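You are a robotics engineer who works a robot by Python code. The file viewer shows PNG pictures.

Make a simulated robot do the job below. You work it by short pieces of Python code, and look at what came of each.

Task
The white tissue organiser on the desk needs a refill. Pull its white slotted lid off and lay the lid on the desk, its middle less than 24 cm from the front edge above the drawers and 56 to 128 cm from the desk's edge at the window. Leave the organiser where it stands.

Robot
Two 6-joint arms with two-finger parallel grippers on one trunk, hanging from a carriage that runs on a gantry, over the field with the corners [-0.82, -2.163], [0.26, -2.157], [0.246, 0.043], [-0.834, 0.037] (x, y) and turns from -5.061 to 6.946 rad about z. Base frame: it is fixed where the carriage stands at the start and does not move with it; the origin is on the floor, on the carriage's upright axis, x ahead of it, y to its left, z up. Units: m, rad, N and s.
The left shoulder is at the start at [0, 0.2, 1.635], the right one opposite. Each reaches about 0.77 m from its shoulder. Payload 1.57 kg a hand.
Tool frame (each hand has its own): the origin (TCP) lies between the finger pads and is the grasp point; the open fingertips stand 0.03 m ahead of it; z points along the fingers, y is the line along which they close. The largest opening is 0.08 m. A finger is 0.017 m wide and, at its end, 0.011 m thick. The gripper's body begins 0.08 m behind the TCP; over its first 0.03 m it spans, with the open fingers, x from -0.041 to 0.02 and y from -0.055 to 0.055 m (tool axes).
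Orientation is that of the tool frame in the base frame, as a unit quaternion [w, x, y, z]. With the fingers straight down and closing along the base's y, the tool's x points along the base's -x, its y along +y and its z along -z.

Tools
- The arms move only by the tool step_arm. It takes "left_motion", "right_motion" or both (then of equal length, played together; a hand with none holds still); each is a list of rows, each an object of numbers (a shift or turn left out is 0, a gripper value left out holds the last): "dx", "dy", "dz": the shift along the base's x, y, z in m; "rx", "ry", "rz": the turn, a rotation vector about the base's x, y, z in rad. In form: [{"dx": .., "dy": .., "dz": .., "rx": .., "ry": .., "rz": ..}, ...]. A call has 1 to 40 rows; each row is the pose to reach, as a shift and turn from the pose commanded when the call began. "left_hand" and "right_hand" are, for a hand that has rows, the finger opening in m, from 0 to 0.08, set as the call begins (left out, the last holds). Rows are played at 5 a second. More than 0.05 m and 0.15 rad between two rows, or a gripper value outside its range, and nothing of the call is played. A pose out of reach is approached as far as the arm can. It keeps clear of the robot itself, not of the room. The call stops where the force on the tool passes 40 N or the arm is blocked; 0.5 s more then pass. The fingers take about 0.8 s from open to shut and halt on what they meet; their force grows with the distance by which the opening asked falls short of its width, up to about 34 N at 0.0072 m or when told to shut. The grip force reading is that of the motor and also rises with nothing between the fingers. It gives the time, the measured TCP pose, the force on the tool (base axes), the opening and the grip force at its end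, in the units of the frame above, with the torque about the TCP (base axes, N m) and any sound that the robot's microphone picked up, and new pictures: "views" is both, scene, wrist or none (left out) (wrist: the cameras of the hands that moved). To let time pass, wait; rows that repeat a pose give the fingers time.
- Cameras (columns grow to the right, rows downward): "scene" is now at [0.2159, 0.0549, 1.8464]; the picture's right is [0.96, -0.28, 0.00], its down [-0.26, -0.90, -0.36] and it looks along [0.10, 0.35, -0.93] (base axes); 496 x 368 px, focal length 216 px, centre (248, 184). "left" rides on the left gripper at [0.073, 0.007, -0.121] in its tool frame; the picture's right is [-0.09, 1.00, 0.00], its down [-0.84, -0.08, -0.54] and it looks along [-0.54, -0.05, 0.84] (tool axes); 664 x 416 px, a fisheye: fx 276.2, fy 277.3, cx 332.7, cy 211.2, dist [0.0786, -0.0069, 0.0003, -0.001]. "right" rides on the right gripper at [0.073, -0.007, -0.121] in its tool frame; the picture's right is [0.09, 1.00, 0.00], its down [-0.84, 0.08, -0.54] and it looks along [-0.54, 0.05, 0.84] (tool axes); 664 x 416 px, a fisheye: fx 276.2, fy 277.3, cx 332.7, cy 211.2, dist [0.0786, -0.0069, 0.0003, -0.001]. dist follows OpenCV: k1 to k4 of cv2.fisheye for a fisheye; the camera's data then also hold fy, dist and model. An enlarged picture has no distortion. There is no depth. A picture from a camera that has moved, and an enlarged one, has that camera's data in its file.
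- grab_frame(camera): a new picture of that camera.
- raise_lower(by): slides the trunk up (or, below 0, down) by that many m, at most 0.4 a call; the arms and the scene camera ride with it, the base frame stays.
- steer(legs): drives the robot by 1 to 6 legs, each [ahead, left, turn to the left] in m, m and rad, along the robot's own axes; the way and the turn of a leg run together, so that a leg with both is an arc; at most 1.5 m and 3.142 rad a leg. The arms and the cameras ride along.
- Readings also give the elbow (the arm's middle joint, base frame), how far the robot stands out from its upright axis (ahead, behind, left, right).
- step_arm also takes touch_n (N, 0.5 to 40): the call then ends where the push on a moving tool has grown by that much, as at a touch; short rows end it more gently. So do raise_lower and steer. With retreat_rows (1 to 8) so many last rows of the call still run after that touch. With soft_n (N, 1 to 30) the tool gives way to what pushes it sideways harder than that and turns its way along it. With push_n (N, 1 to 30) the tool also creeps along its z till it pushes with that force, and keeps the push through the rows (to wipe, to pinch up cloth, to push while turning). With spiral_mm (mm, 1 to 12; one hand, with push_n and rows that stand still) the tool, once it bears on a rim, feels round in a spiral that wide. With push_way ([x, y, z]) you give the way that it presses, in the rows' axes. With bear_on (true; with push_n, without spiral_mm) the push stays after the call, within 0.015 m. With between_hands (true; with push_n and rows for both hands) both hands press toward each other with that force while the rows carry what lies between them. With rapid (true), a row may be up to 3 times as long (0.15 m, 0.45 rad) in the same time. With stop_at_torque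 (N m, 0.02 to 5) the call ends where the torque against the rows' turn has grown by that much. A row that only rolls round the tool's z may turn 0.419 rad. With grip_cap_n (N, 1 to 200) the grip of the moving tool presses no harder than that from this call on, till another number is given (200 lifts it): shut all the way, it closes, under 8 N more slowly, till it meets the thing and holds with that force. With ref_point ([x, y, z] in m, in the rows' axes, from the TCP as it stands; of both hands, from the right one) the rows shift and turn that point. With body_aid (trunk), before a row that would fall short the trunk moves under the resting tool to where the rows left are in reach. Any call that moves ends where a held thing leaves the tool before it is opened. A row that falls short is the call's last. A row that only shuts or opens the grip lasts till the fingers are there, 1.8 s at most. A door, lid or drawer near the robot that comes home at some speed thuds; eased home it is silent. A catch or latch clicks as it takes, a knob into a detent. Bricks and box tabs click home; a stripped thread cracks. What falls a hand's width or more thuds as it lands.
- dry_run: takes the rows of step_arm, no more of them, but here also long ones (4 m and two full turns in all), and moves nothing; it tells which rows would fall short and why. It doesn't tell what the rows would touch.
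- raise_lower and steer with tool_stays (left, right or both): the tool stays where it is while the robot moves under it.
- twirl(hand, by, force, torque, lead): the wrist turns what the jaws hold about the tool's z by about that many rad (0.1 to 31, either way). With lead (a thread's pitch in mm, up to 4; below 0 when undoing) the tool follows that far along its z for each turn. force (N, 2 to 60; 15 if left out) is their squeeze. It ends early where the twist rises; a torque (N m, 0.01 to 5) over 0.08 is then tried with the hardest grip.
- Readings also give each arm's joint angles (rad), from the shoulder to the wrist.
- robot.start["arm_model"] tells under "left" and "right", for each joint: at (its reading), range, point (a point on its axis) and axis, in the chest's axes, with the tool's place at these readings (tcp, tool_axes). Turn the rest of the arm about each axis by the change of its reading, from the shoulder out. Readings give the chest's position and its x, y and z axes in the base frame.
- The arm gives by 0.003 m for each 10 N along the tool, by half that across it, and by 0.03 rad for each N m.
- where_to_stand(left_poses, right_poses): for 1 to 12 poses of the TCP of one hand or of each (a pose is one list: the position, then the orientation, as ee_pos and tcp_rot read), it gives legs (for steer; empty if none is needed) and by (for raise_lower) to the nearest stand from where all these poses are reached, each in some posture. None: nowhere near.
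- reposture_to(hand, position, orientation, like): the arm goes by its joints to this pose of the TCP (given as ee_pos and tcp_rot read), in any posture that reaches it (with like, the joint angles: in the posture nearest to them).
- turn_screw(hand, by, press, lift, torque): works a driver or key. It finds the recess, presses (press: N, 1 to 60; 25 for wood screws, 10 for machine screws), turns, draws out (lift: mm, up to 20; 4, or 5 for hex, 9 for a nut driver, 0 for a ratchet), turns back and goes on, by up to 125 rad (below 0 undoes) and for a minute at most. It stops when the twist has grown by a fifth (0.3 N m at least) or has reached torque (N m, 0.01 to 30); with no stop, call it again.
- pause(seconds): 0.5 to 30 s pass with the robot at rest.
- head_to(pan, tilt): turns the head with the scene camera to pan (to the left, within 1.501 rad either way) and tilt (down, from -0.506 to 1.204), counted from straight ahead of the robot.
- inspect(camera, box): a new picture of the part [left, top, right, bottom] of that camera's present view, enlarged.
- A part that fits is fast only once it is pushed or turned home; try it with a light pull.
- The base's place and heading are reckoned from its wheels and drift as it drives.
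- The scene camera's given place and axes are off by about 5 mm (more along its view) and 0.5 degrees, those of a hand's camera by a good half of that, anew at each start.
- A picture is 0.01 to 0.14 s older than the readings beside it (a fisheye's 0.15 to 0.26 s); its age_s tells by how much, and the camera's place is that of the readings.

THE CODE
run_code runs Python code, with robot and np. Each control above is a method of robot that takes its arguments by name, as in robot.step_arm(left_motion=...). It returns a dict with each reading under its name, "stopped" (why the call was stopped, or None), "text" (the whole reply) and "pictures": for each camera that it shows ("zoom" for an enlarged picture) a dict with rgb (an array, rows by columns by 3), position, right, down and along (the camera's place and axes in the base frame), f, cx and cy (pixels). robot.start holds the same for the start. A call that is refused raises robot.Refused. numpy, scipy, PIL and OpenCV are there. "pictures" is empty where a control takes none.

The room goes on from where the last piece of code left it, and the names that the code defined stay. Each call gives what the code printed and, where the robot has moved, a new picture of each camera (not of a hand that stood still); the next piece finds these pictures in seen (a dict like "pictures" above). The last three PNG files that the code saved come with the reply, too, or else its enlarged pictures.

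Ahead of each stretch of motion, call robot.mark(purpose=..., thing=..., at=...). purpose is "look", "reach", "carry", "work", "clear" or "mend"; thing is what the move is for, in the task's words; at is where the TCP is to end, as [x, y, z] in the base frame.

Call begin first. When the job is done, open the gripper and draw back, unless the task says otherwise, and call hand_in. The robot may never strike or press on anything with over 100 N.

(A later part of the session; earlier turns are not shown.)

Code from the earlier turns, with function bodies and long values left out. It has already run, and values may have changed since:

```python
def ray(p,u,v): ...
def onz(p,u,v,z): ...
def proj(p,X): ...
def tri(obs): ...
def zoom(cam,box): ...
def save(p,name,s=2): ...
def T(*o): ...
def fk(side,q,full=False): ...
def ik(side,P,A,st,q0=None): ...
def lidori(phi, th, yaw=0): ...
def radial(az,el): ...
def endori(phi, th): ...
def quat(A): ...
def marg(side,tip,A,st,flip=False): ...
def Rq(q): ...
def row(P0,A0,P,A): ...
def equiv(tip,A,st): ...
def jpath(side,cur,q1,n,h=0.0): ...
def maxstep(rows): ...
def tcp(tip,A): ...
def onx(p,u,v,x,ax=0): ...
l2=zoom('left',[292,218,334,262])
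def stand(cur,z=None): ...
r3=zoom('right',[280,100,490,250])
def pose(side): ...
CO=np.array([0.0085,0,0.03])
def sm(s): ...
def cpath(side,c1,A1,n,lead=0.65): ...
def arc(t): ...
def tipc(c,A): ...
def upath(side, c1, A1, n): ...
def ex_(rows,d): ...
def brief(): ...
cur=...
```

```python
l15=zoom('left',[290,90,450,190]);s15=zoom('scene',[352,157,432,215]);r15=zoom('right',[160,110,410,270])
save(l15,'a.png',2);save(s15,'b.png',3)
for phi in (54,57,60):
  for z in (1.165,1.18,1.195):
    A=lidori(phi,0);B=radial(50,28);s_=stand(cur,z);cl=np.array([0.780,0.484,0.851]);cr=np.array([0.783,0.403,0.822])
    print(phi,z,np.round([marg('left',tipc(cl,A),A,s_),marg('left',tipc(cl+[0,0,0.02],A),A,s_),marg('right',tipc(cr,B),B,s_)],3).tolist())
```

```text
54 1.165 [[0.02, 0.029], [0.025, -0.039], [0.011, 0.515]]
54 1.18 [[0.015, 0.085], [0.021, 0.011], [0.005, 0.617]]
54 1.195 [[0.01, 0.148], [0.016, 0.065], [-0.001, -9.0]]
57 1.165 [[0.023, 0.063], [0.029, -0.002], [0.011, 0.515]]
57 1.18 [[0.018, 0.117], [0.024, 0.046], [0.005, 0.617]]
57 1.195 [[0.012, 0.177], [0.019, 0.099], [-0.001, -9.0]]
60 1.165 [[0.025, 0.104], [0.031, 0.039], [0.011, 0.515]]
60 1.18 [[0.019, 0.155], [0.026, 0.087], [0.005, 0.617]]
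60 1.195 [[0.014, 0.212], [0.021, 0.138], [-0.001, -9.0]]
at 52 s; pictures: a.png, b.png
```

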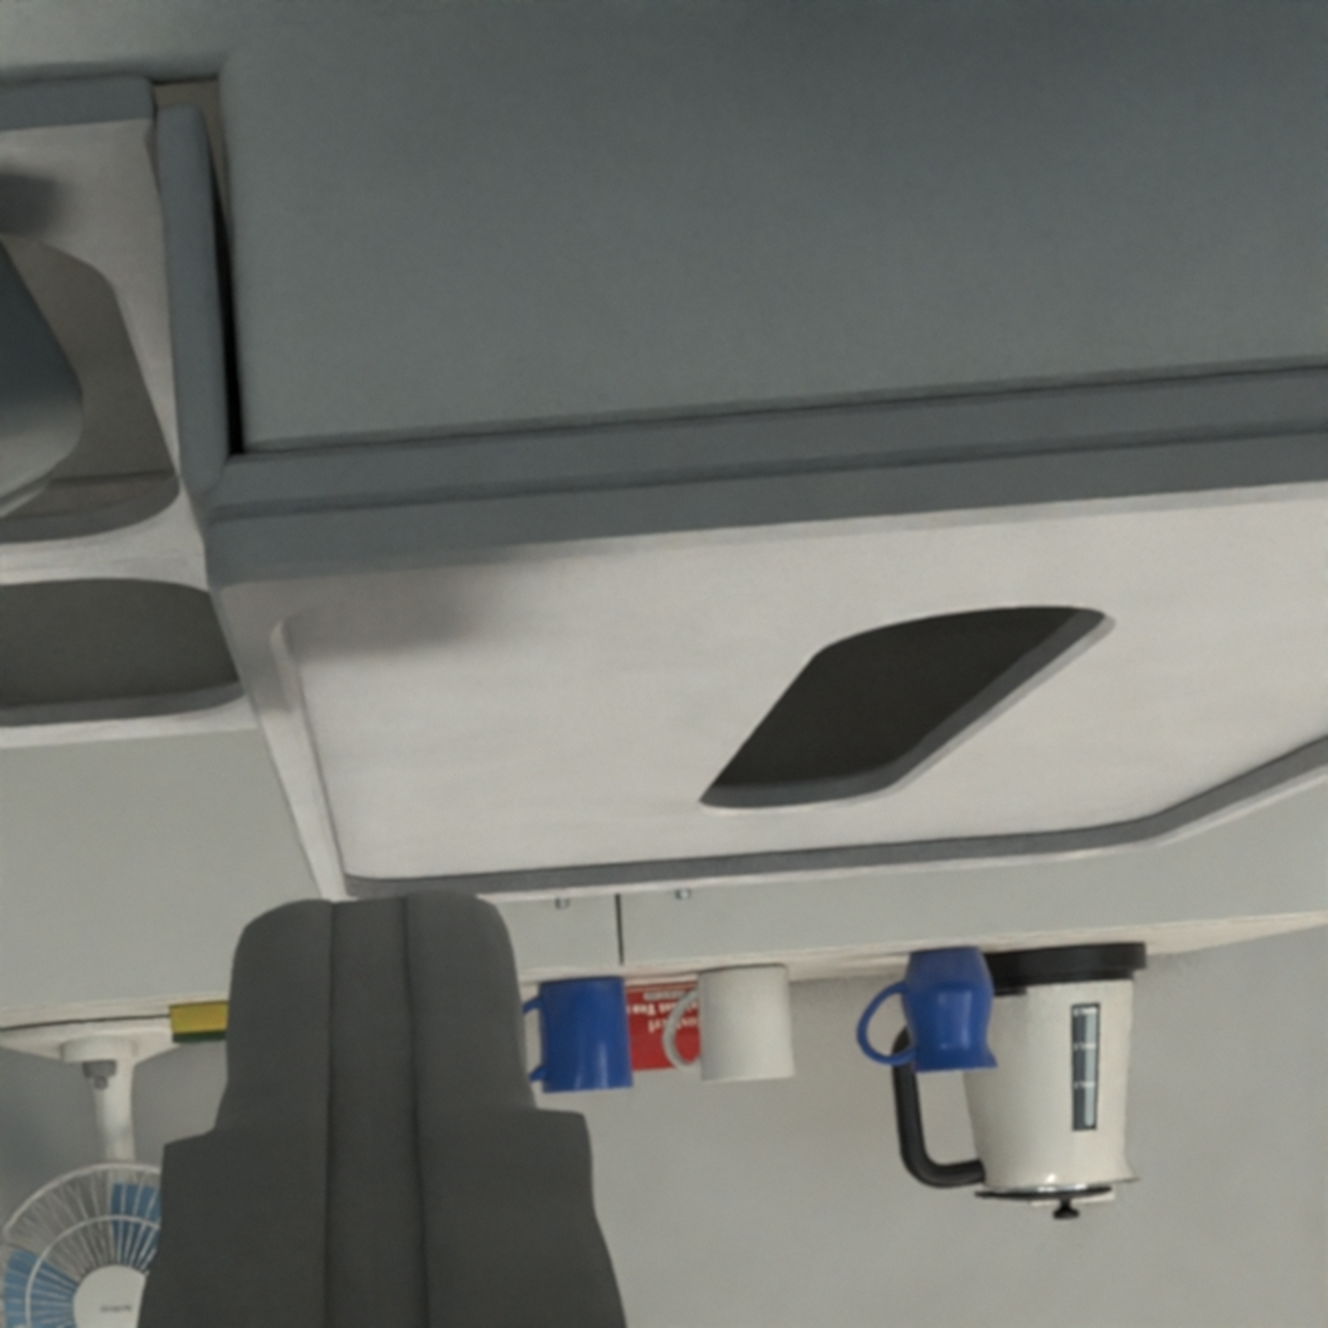

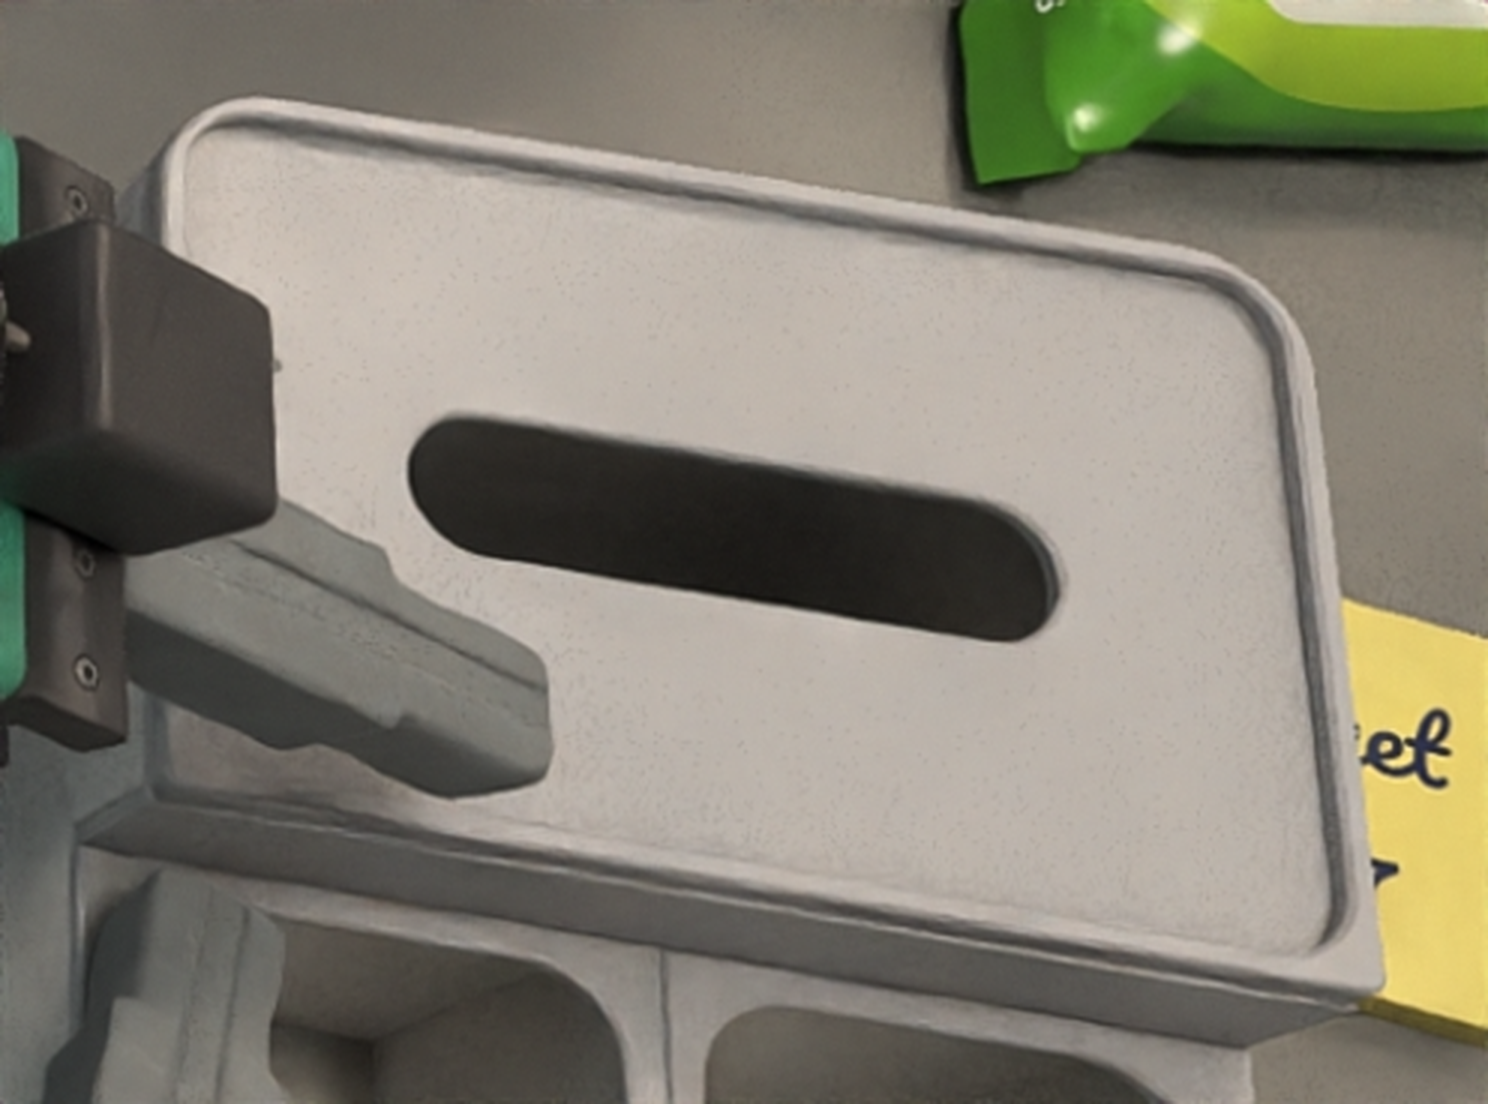

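```python
sl_=[onz(l15,u/2,v/2,0.858) for u,v in[(820,652),(699,801),(1112,628),(895,793)]];print(sl_)
print([onz(l15,u/2,v/2,0.8615) for u,v in[(208,588),(252,728),(321,893),(1000,505)]])
P,A=pose('left');c=P+A@CO;off=onx(l15,371/2,899/2,c[0])-c;print(c,off)
ys=np.mean([p[1] for p in sl_])-off[1];print(ys)
P,A=pose('right');print(P+A@CO)
D=0.060;AL=lidori(58,0,0.0);AR=radial(50,28)
cL=np.array([0.784,ys,0.866+D]);cR=np.array([0.785,0.396,0.843+D])
L=upath('left',cL,AL,8);Rr=upath('right',cR,AR,8)
dr=robot.dry_run(left_motion=L+[ex_(L,[0,0,-0.016]),ex_(L,[0,0,0.006])],right_motion=Rr+[ex_(Rr,[0,0,-0.022])]*2)['text'];print(dr)
if 'every row' in dr and abs(ys-0.484)<0.01:
    robot.mark(purpose='mend',thing='white slotted lid (grip anew in its slot)',at=(cL-AL@CO-[0,0,D+0.014]).tolist())
    cur=robot.step_arm(left_motion=L,right_motion=Rr,left_hand=0.0);brief()
    if cur['stopped'] is None and cur['left_ee_pos'][2]>0.94 and cur['right_ee_pos'][2]>0.917:
        cur=robot.raise_lower(by=-D,touch_n=5);print(cur['text'])
        for s in('left','right'): P,A=pose(s);print(P+A@CO)
        l16=zoom('left',[270,110,400,210]);r16=zoom('right',[290,135,420,245])
        save(l16,'a.png',2);save(r16,'b.png',1)
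```

```text
[array([0.7477, 0.474 , 0.858 ]), array([0.8363, 0.4757, 0.858 ]), array([0.7479, 0.4988, 0.858 ]), array([0.844 , 0.5023, 0.858 ])]
[array([0.6945, 0.4263, 0.8615]), array([0.7417, 0.4254, 0.8615]), array([0.8773, 0.4251, 0.8615]), array([0.6911, 0.4735, 0.8615])]
[0.7268 0.4309 0.8773] [0.     0.0035 0.0006]
0.48418949590181887
[0.7084 0.4057 0.8329]
every row is in reach
{'stopped': None, 'left_ee_pos': [0.765, 0.4841, 0.9495], 'left_ft_force': [-0.7, 0.6, -0.1], 'left_moment': [-0.01, -0.03, -0.04], 'left_gripper_width': 0.0003, 'left_gripper_force': 26.9, 'right_ee_pos': [0.7698, 0.3791, 0.9228], 'right_ft_force': [-0.7, -0.1, 0.1], 'right_moment': [0.0, 0.01, 0.03], 'right_gripper_width': 0.0, 'right_gripper_force': 23.8}
t: 58.4
left_ee_pos: [0.765, 0.4843, 0.8903]
left_tcp_rot: [0.487, 0.002, 0.874, 0.001]
left_ft_force: [0.2, -1.2, -0.2]
left_moment: [-0.01, -0.02, -0.01]
left_gripper_width: 0.0003
left_gripper_force: 26.2
left_joint angles: [0.11, 0.892, 0.0, 0.791, 0.642, -0.852, -0.78]
left_elbow: [0.3741, 0.3546, 1.0163]
right_ee_pos: [0.7712, 0.3796, 0.863]
right_tcp_rot: [0.46, -0.366, 0.779, 0.217]
right_ft_force: [-0.6, -0.8, -0.1]
right_moment: [0.0, -0.01, -0.02]
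right_gripper_width: 0.0
right_gripper_force: 23.7
right_joint angles: [-0.407, 0.831, 0.0, 0.763, 0.037, -0.527, -0.04]
right_elbow: [0.4926, 0.049, 0.9983]
trunk travel left (down, up): [-0.178, 0.458]
robot x, y, heading: [0.2437, 0.0426, 0.45]
stands out: [0.695, 0.094, 0.31, 0.283]
chest position: [0.2415, 0.0416, 1.1782]
chest axes: [[0.8996, 0.4366, 0.0], [-0.4366, 0.8996, 0.0], [0.0, 0.0, 1.0]]
head pan, tilt: [1.29, 1.201]
[0.786  0.4843 0.8673]
[0.7853 0.3967 0.8411]
at 58 s; pictures: scene, right, left, a.png, b.png
```

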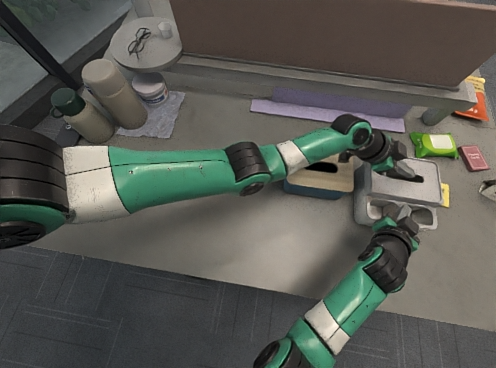

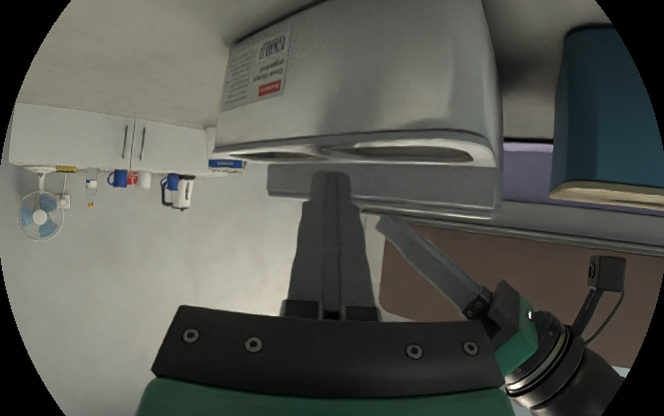

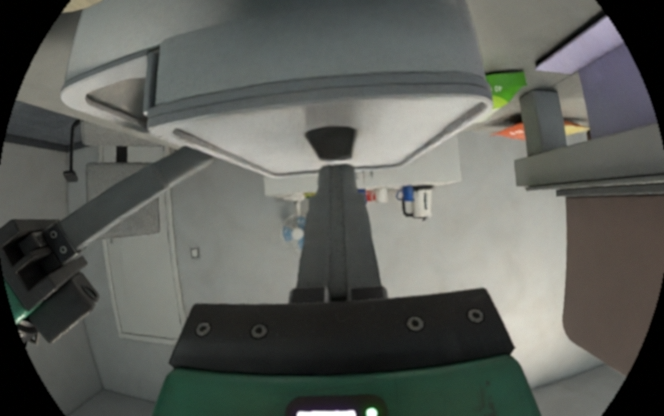

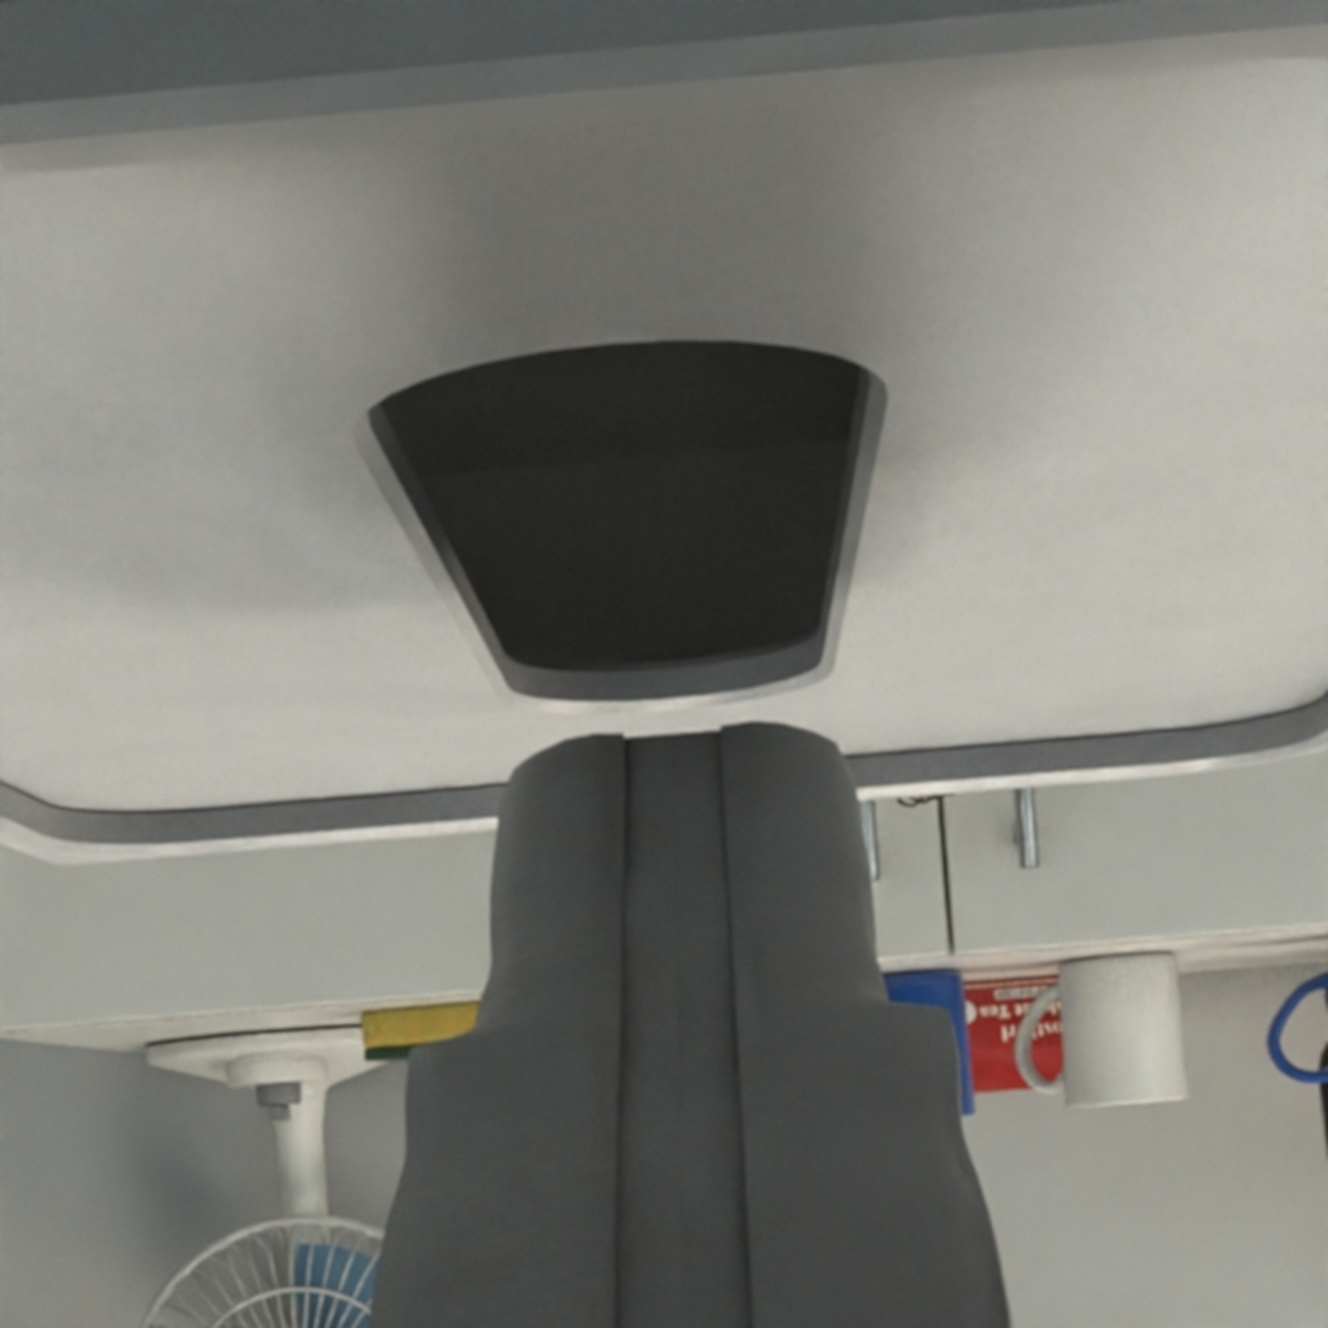

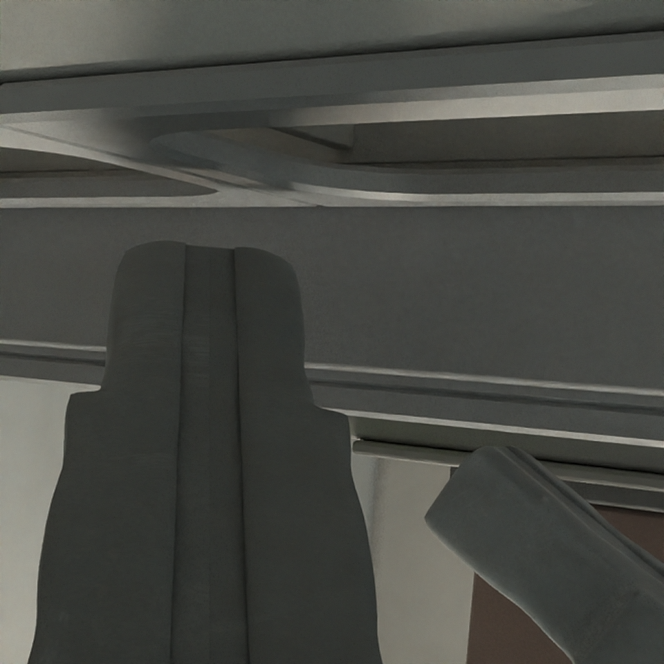

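```python
L=[{'dy':-0.0007*min(1,2*s),'dz':-0.018*s} for s in (0.25,0.55,0.8,1)];Rr=[{'dx':-0.001*s,'dz':-0.005*s} for s in (0.25,0.55,0.8,1)]
cur=robot.step_arm(left_motion=L,right_motion=Rr,touch_n=4);brief()
save(zoom('left',[290,130,385,215]),'a.png',1)
if cur['stopped'] is None:
    cur=robot.step_arm(left_motion=[{'dz':0.0}],left_hand=0.016);print(cur['text'])
    save(zoom('left',[290,130,385,215]),'b.png',1)
```

```text
{'stopped': None, 'left_ee_pos': [0.7659, 0.4847, 0.8715], 'left_ft_force': [0.0, 0.0, 0.1], 'left_moment': [0.03, -0.01, 0.0], 'left_gripper_width': 0.0003, 'left_gripper_force': 27.0, 'right_ee_pos': [0.769, 0.3786, 0.8584], 'right_ft_force': [-0.4, 0.8, 0.2], 'right_moment': [0.0, 0.01, -0.04], 'right_gripper_width': 0.0, 'right_gripper_force': 23.4}
t: 64.9
left_ee_pos: [0.7659, 0.4845, 0.8714]
left_tcp_rot: [0.484, 0.001, 0.875, 0.001]
left_ft_force: [0.6, -0.4, -0.6]
left_mean force: [0.11, -0.01, -0.37]
left_moment: [0.0, 0.0, -0.02]
left_gripper_width: 0.0051
left_gripper_force: 0.0
left_joint angles: [0.108, 0.916, 0.0, 0.67, 0.691, -0.782, -0.857]
left_elbow: [0.3751, 0.3581, 1.02]
right_ee_pos: [0.7689, 0.3785, 0.8583]
right_tcp_rot: [0.46, -0.366, 0.779, 0.217]
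right_ft_force: [0.5, -0.3, -0.7]
right_mean force: [-0.16, -0.06, 0.1]
right_moment: [0.03, -0.01, 0.0]
right_gripper_width: 0.0
right_gripper_force: 23.1
right_joint angles: [-0.408, 0.831, 0.0, 0.744, 0.037, -0.504, -0.038]
right_elbow: [0.4903, 0.0499, 0.9991]
left joints allow a turn about the tool's z of: [2.094, -3.84]
trunk travel left (down, up): [-0.178, 0.458]
robot x, y, heading: [0.2437, 0.0426, 0.45]
stands out: [0.697, 0.094, 0.31, 0.283]
chest position: [0.2415, 0.0415, 1.1782]
chest axes: [[0.8996, 0.4366, 0.0], [-0.4366, 0.8996, 0.0], [0.0, 0.0, 1.0]]
head pan, tilt: [1.29, 1.201]
at 66 s; pictures: scene, right, left, a.png, b.png
```

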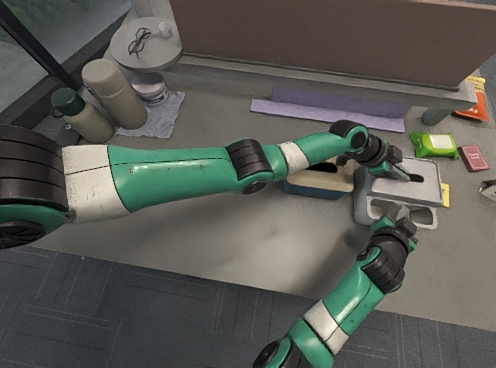

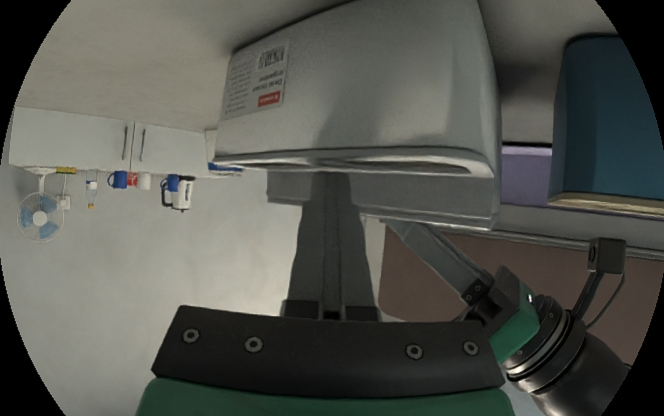

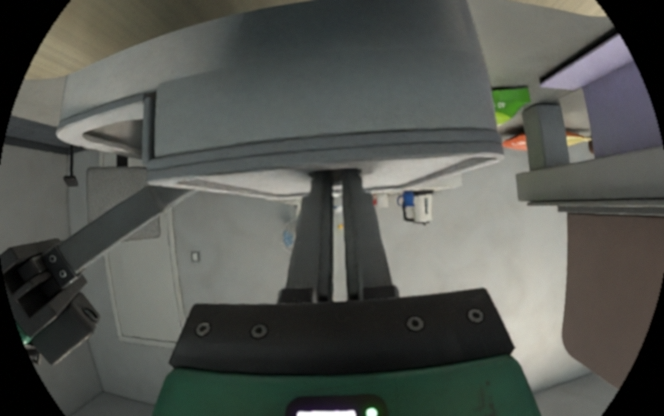

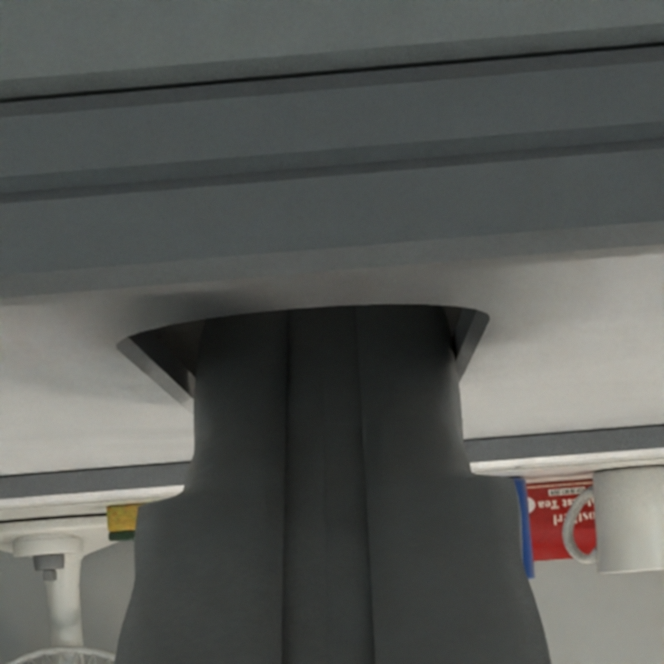

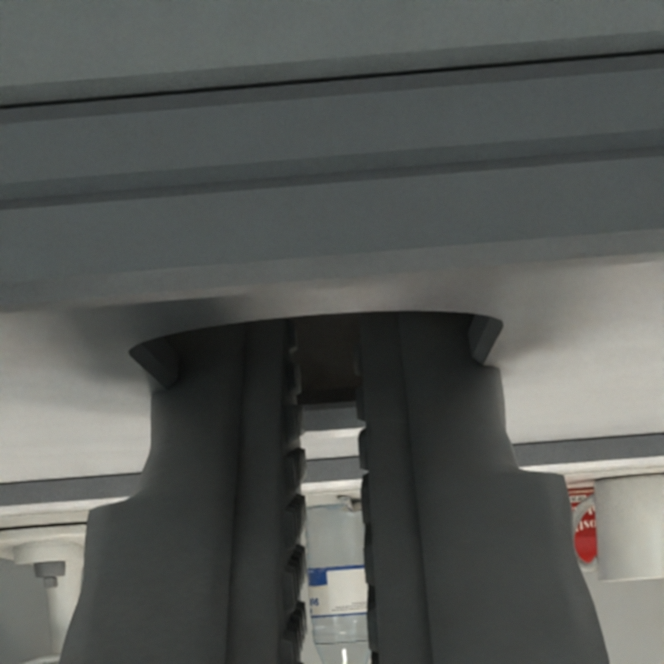

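```python
P,A=pose('right')
robot.mark(purpose='work',thing='white tissue organiser (hold it down)',at=(P+[0,0,-0.003]).tolist())
cur=robot.step_arm(right_motion=[{'dx':-0.001,'dz':-0.002},{'dx':-0.0015,'dy':-0.001,'dz':-0.004},{'dx':-0.0015,'dy':-0.001,'dz':-0.004}],push_n=28,push_way=[0,0,-1],bear_on=True);brief();print(cur['right_joint angles'])
if cur['stopped'] is None and cur['right_ft_force'][2]>20:
    Pg,Ag=pose('left')
    robot.mark(purpose='work',thing='white slotted lid (pull off)',at=(Pg+[0,0,0.015]).tolist())
    last=-cur['left_ft_force'][2]
    for d in (0.003,0.003):
        cur=robot.step_arm(left_motion=[{'dz':d,'dy':0.0007}]);brief()
        F=-cur['left_ft_force'][2]
        if cur['stopped'] or F<last+3: break
        last=F
    print(cur['text'][-200:])
save(zoom('left',[290,130,385,215]),'b.png',1);save(zoom('right',[260,120,520,280]),'c.png',2)
```

```text
{'stopped': None, 'left_ee_pos': [0.7661, 0.4847, 0.8713], 'left_ft_force': [-3.9, -2.5, 0.0], 'left_moment': [0.04, 0.05, -0.01], 'left_gripper_width': 0.0051, 'left_gripper_force': 0.2, 'right_ee_pos': [0.7722, 0.3819, 0.8538], 'right_ft_force': [-0.8, 0.4, 24.7], 'right_still pressing with': 28, 'right_moment': [0.45, -0.34, 0.01], 'right_gripper_width': 0.0, 'right_gripper_force': 24.2}
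[-0.408, 0.84, 0.0, 0.67, 0.045, -0.401, -0.047]
{'stopped': None, 'left_ee_pos': [0.7662, 0.4848, 0.8714], 'left_ft_force': [0.6, -1.5, -7.5], 'left_moment': [0.05, 0.03, -0.03], 'left_gripper_width': 0.0051, 'left_gripper_force': 0.1, 'right_ee_pos': [0.7727, 0.382, 0.8535], 'right_ft_force': [1.7, 0.0, 26.3], 'right_still pressing with': 28, 'right_moment': [0.49, -0.42, 0.01], 'right_gripper_width': 0.0, 'right_gripper_force': 23.4}
{'stopped': None, 'left_ee_pos': [0.7657, 0.4835, 0.8725], 'left_ft_force': [1.2, -3.2, -16.4], 'left_moment': [0.3, 0.06, -0.03], 'left_gripper_width': 0.0051, 'left_gripper_force': 0.1, 'right_ee_pos': [0.7744, 0.3816, 0.855], 'right_ft_force': [-0.7, -0.4, 27.9], 'right_still pressing with': 28, 'right_moment': [0.52, -0.4, -0.03], 'right_gripper_width': 0.0, 'right_gripper_force': 23.8}
ands out: [0.697, 0.094, 0.308, 0.283]
chest position: [0.2432, 0.0406, 1.1786]
chest axes: [[0.8997, 0.4366, 0.0007], [-0.4366, 0.8997, -0.0006], [-0.0008, 0.0002, 1.0]]
head pan, tilt: [1.29, 1.201]
at 72 s; pictures: scene, right, b.png, c.png
```

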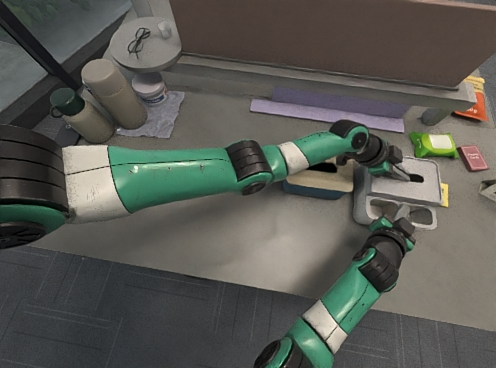

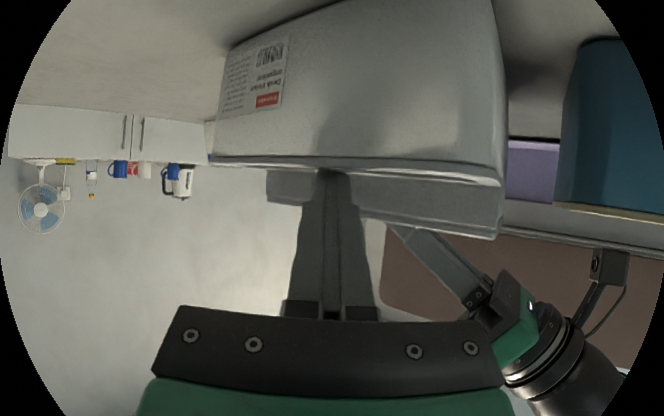

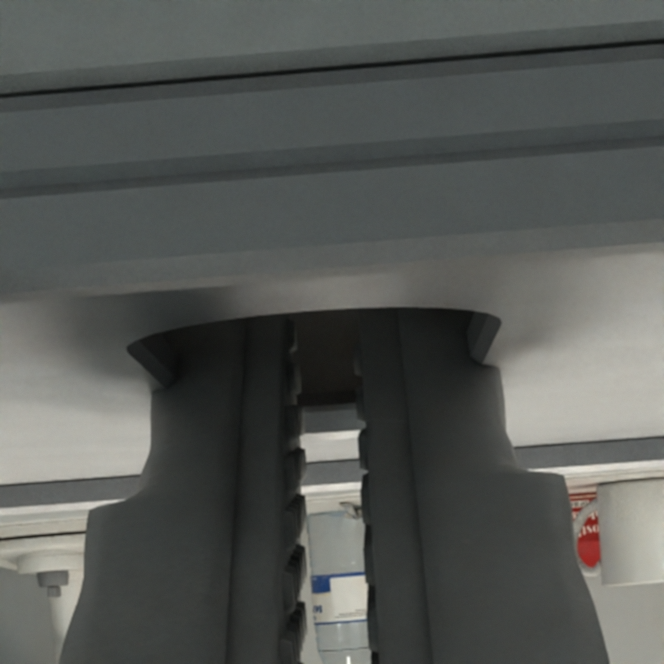

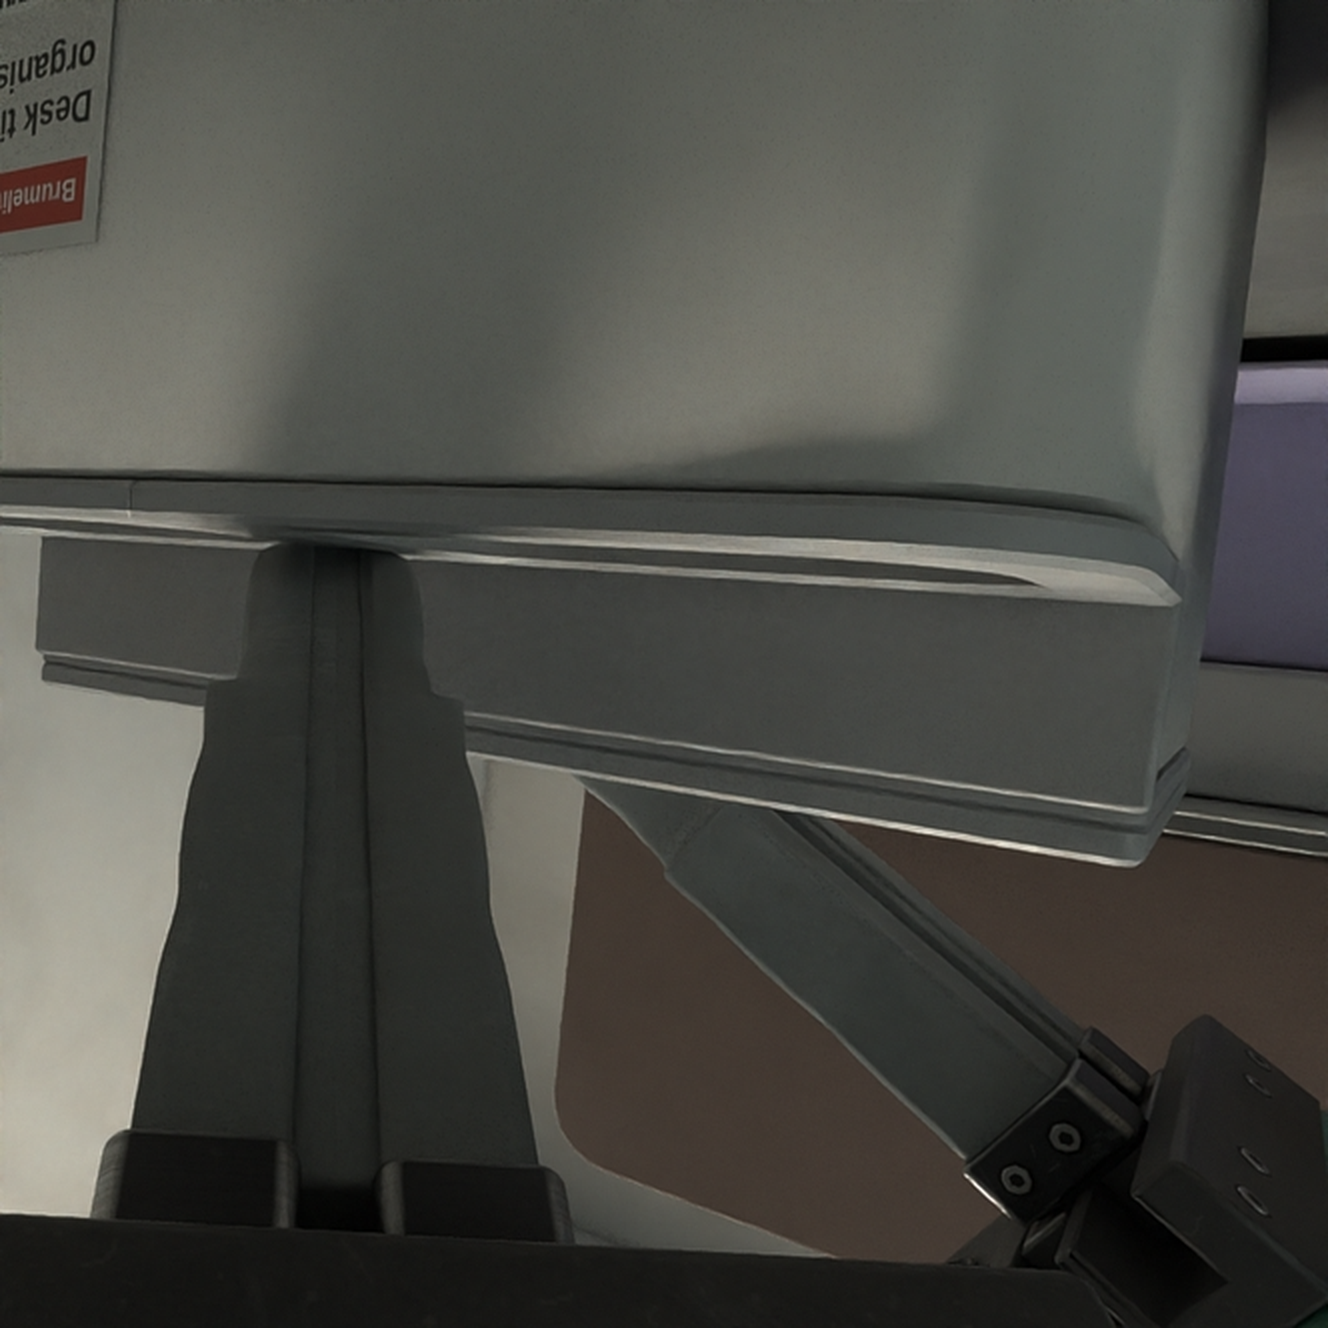

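```python
P,A=pose('right')
robot.mark(purpose='mend',thing='white slotted lid (take the other hand off it)',at=(P+[-0.01,-0.012,0.016]).tolist())
cur=robot.step_arm(left_motion=[{'dz':-0.003,'dy':-0.001}]*4,right_motion=[{'dz':0.002},{'dz':0.010},{'dx':-0.003,'dy':-0.003,'dz':0.019},{'dx':-0.01,'dy':-0.010,'dz':0.024}]);print(cur['text'])
save(zoom('left',[50,60,250,210]),'a.png',2);save(zoom('right',[200,0,520,240]),'b.png',2)
```

```text
t: 74.5
left_ee_pos: [0.7655, 0.4853, 0.8742]
left_tcp_rot: [0.484, 0.002, 0.875, 0.002]
left_ft_force: [0.4, -1.0, -3.2]
left_moment: [0.08, 0.05, -0.03]
left_gripper_width: 0.0051
left_gripper_force: 0.1
left_joint angles: [0.108, 0.906, 0.0, 0.705, 0.674, -0.801, -0.834]
left_elbow: [0.3769, 0.3607, 1.019]
right_ee_pos: [0.7568, 0.3677, 0.8624]
right_tcp_rot: [0.46, -0.366, 0.779, 0.217]
right_ft_force: [0.5, 1.0, 0.7]
right_moment: [-0.01, 0.02, -0.01]
right_gripper_width: 0.0
right_gripper_force: 23.4
right_joint angles: [-0.414, 0.735, 0.0, 0.948, 0.023, -0.616, -0.023]
right_elbow: [0.4778, 0.0344, 0.9777]
left joints allow a turn about the tool's z of: [2.094, -3.84]
right joints allow a turn about the tool's z of: [2.967, -2.967]
trunk travel left (down, up): [-0.178, 0.458]
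robot x, y, heading: [0.2437, 0.0426, 0.45]
stands out: [0.696, 0.094, 0.31, 0.283]
chest position: [0.242, 0.042, 1.1787]
chest axes: [[0.8996, 0.4366, -0.0001], [-0.4366, 0.8996, 0.0], [0.0001, 0.0001, 1.0]]
head pan, tilt: [1.29, 1.201]
at 77 s; pictures: scene, right, a.png, b.png
```

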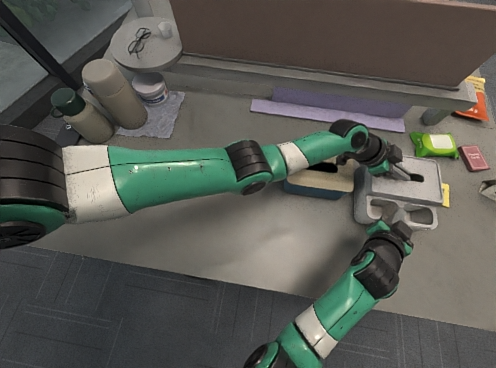

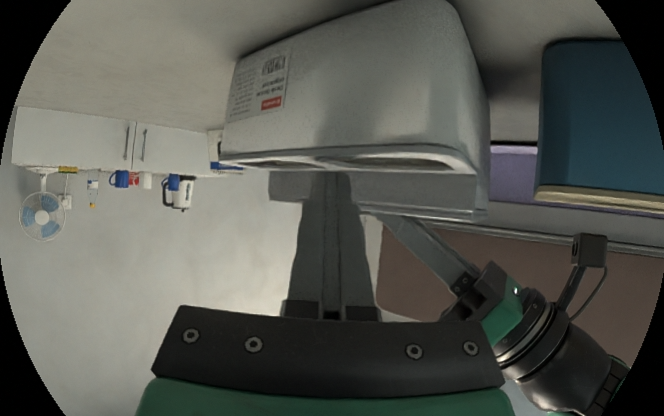

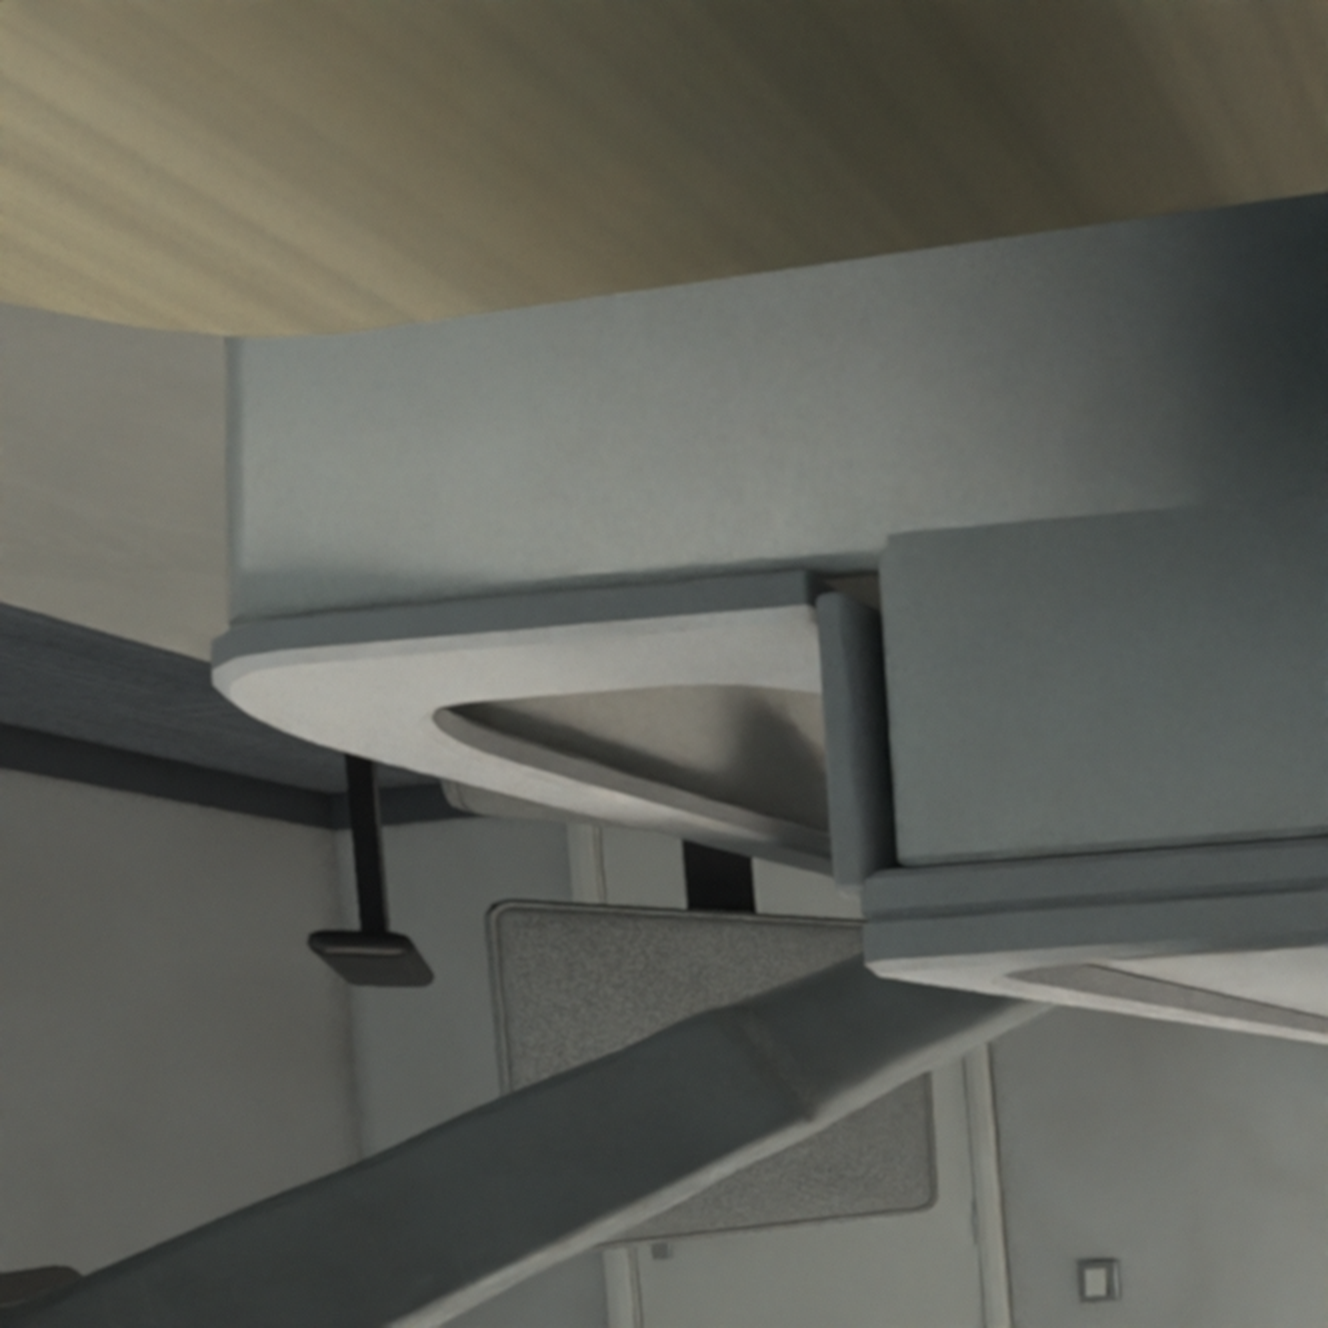

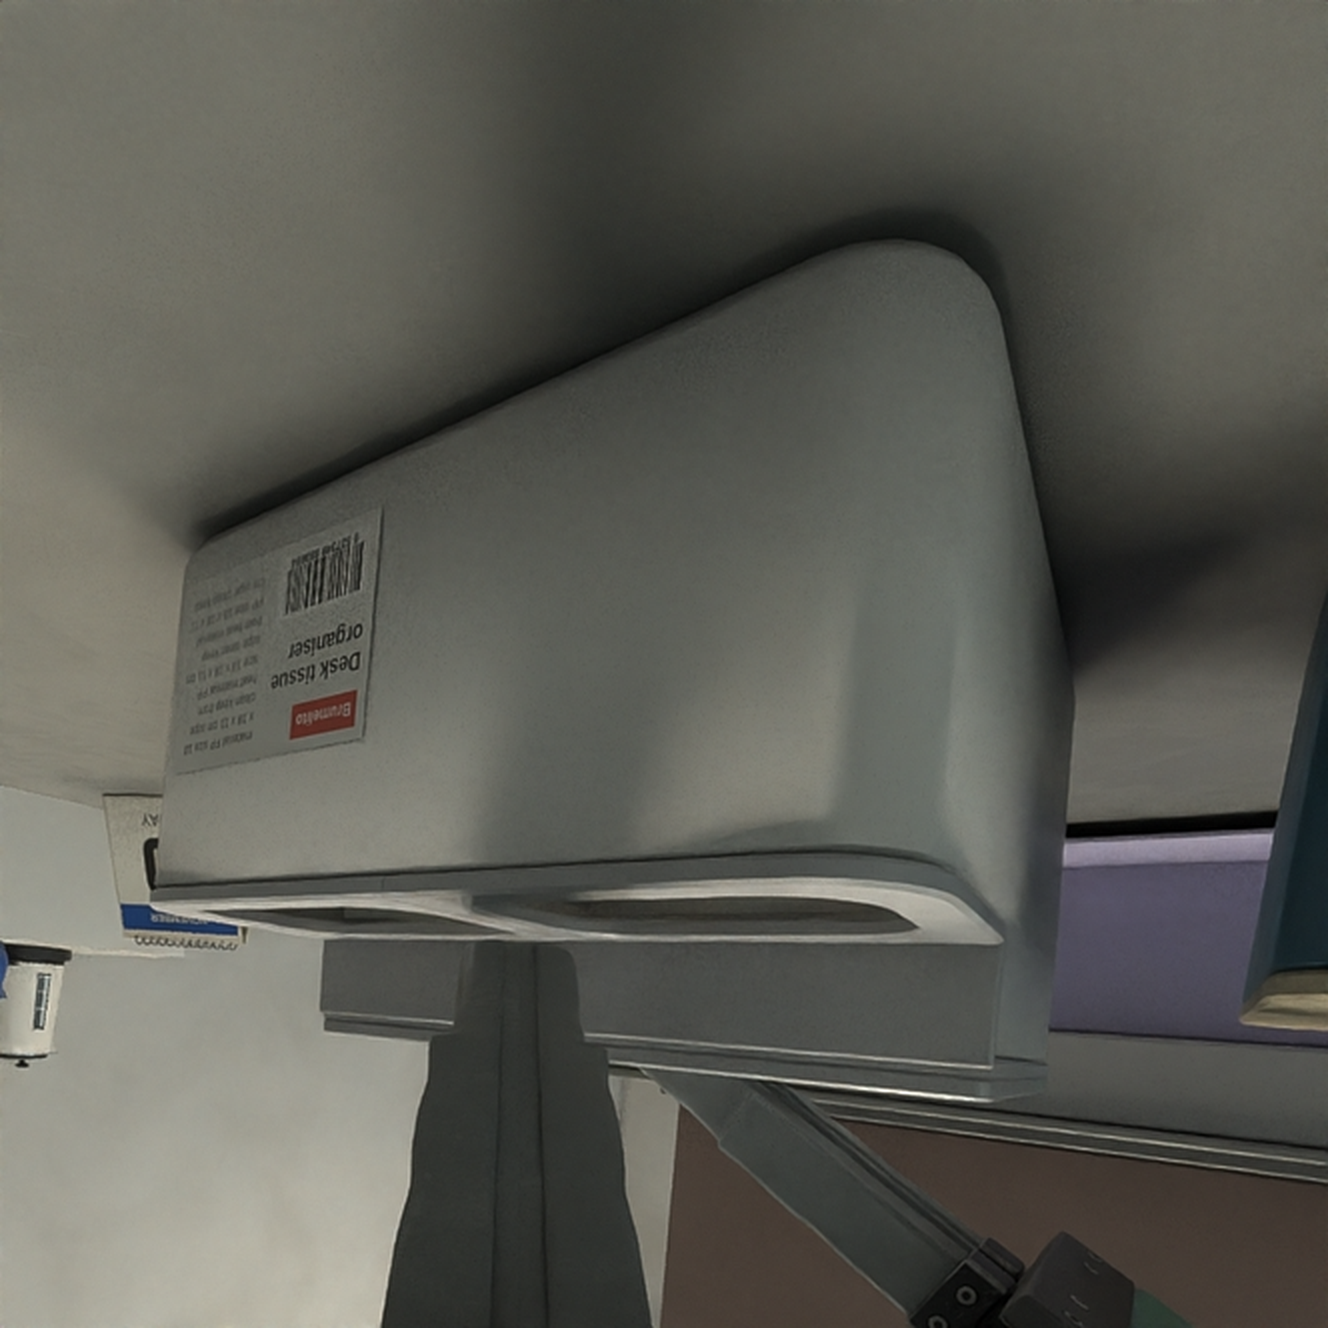

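```python
def tri2(obs):
    A=np.zeros((2,2));b=np.zeros(2)
    for p,u,v in obs:
        o,d=ray(p,u/2,v/2);d=d[:2]/np.linalg.norm(d[:2]);M=np.eye(2)-np.outer(d,d);A+=M;b+=M@o[:2]
    return np.linalg.solve(A,b)
print('corner r3@x',[onx(r3,492/2,440/2,x) for x in (0.783,0.785,0.787)],'top',onx(r3,488/2,470/2,0.785),'riser foot at divider',onx(r3,465/2,519/2,0.7867))
print('corner l2',onx(l2,520/2,300/2,0.7795),'riser foot',onx(l2,472/2,554/2,0.781),'open back',onz(l2,590/2,310/2,0.835),'open front',onz(l2,120/2,345/2,0.835),'open left',onz(l2,400/2,228/2,0.835),'open right',onz(l2,280/2,503/2,0.835),'div',onz(l2,280/2,532/2,0.835))
s17=zoom('scene',[360,185,425,235]);save(s17,'a.png',3)
def ucorner(U,A): return np.array(U)+A@[0.0085,0,0]
for h,z in ((0.452,1.178),(0.452,1.14),(0.55,1.15),(0.55,1.13),(0.6,1.13)):
    s_=(0.2415,0.0415,h,z);A=lidori(58,0)
    print(h,z,np.round([marg('left',tipc([0.787,0.4845,0.849],A),A,s_),marg('left',tipc([0.782,0.478,0.866],A),A,s_)]+[marg('right',ucorner([0.779,0.421,0.821],radial(az,el)),radial(az,el),s_) for az,el in((50,36),(50,42))],3).tolist())
```

```text
corner r3@x [array([0.783 , 0.4232, 0.8251]), array([0.785 , 0.4264, 0.8241]), array([0.787 , 0.4296, 0.8231])] top [0.785  0.4259 0.8289] riser foot at divider [0.7867 0.4232 0.8371]
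corner l2 [0.7795 0.4237 0.8006] riser foot [0.781  0.4183 0.835 ] open back [0.7146 0.413  0.835 ] open front [0.7372 0.3661 0.835 ] open left [0.7019 0.3883 0.835 ] open right [0.7729 0.3927 0.835 ] div [0.7809 0.3947 0.835 ]
0.452 1.178 [[0.012, 0.178], [0.025, 0.075], [-0.008, -9.0], [-0.015, -9.0]]
0.452 1.14 [[0.024, 0.041], [0.036, -0.044], [0.006, 0.358], [-0.003, -9.0]]
0.55 1.15 [[0.002, 0.234], [0.014, 0.093], [0.019, 0.249], [0.011, 0.17]]
0.55 1.13 [[0.008, 0.138], [0.019, 0.027], [0.026, 0.163], [0.017, 0.079]]
0.6 1.13 [[-0.002, -9.0], [0.01, 0.097], [0.035, 0.111], [0.026, 0.015]]
at 79 s; pictures: a.png
```

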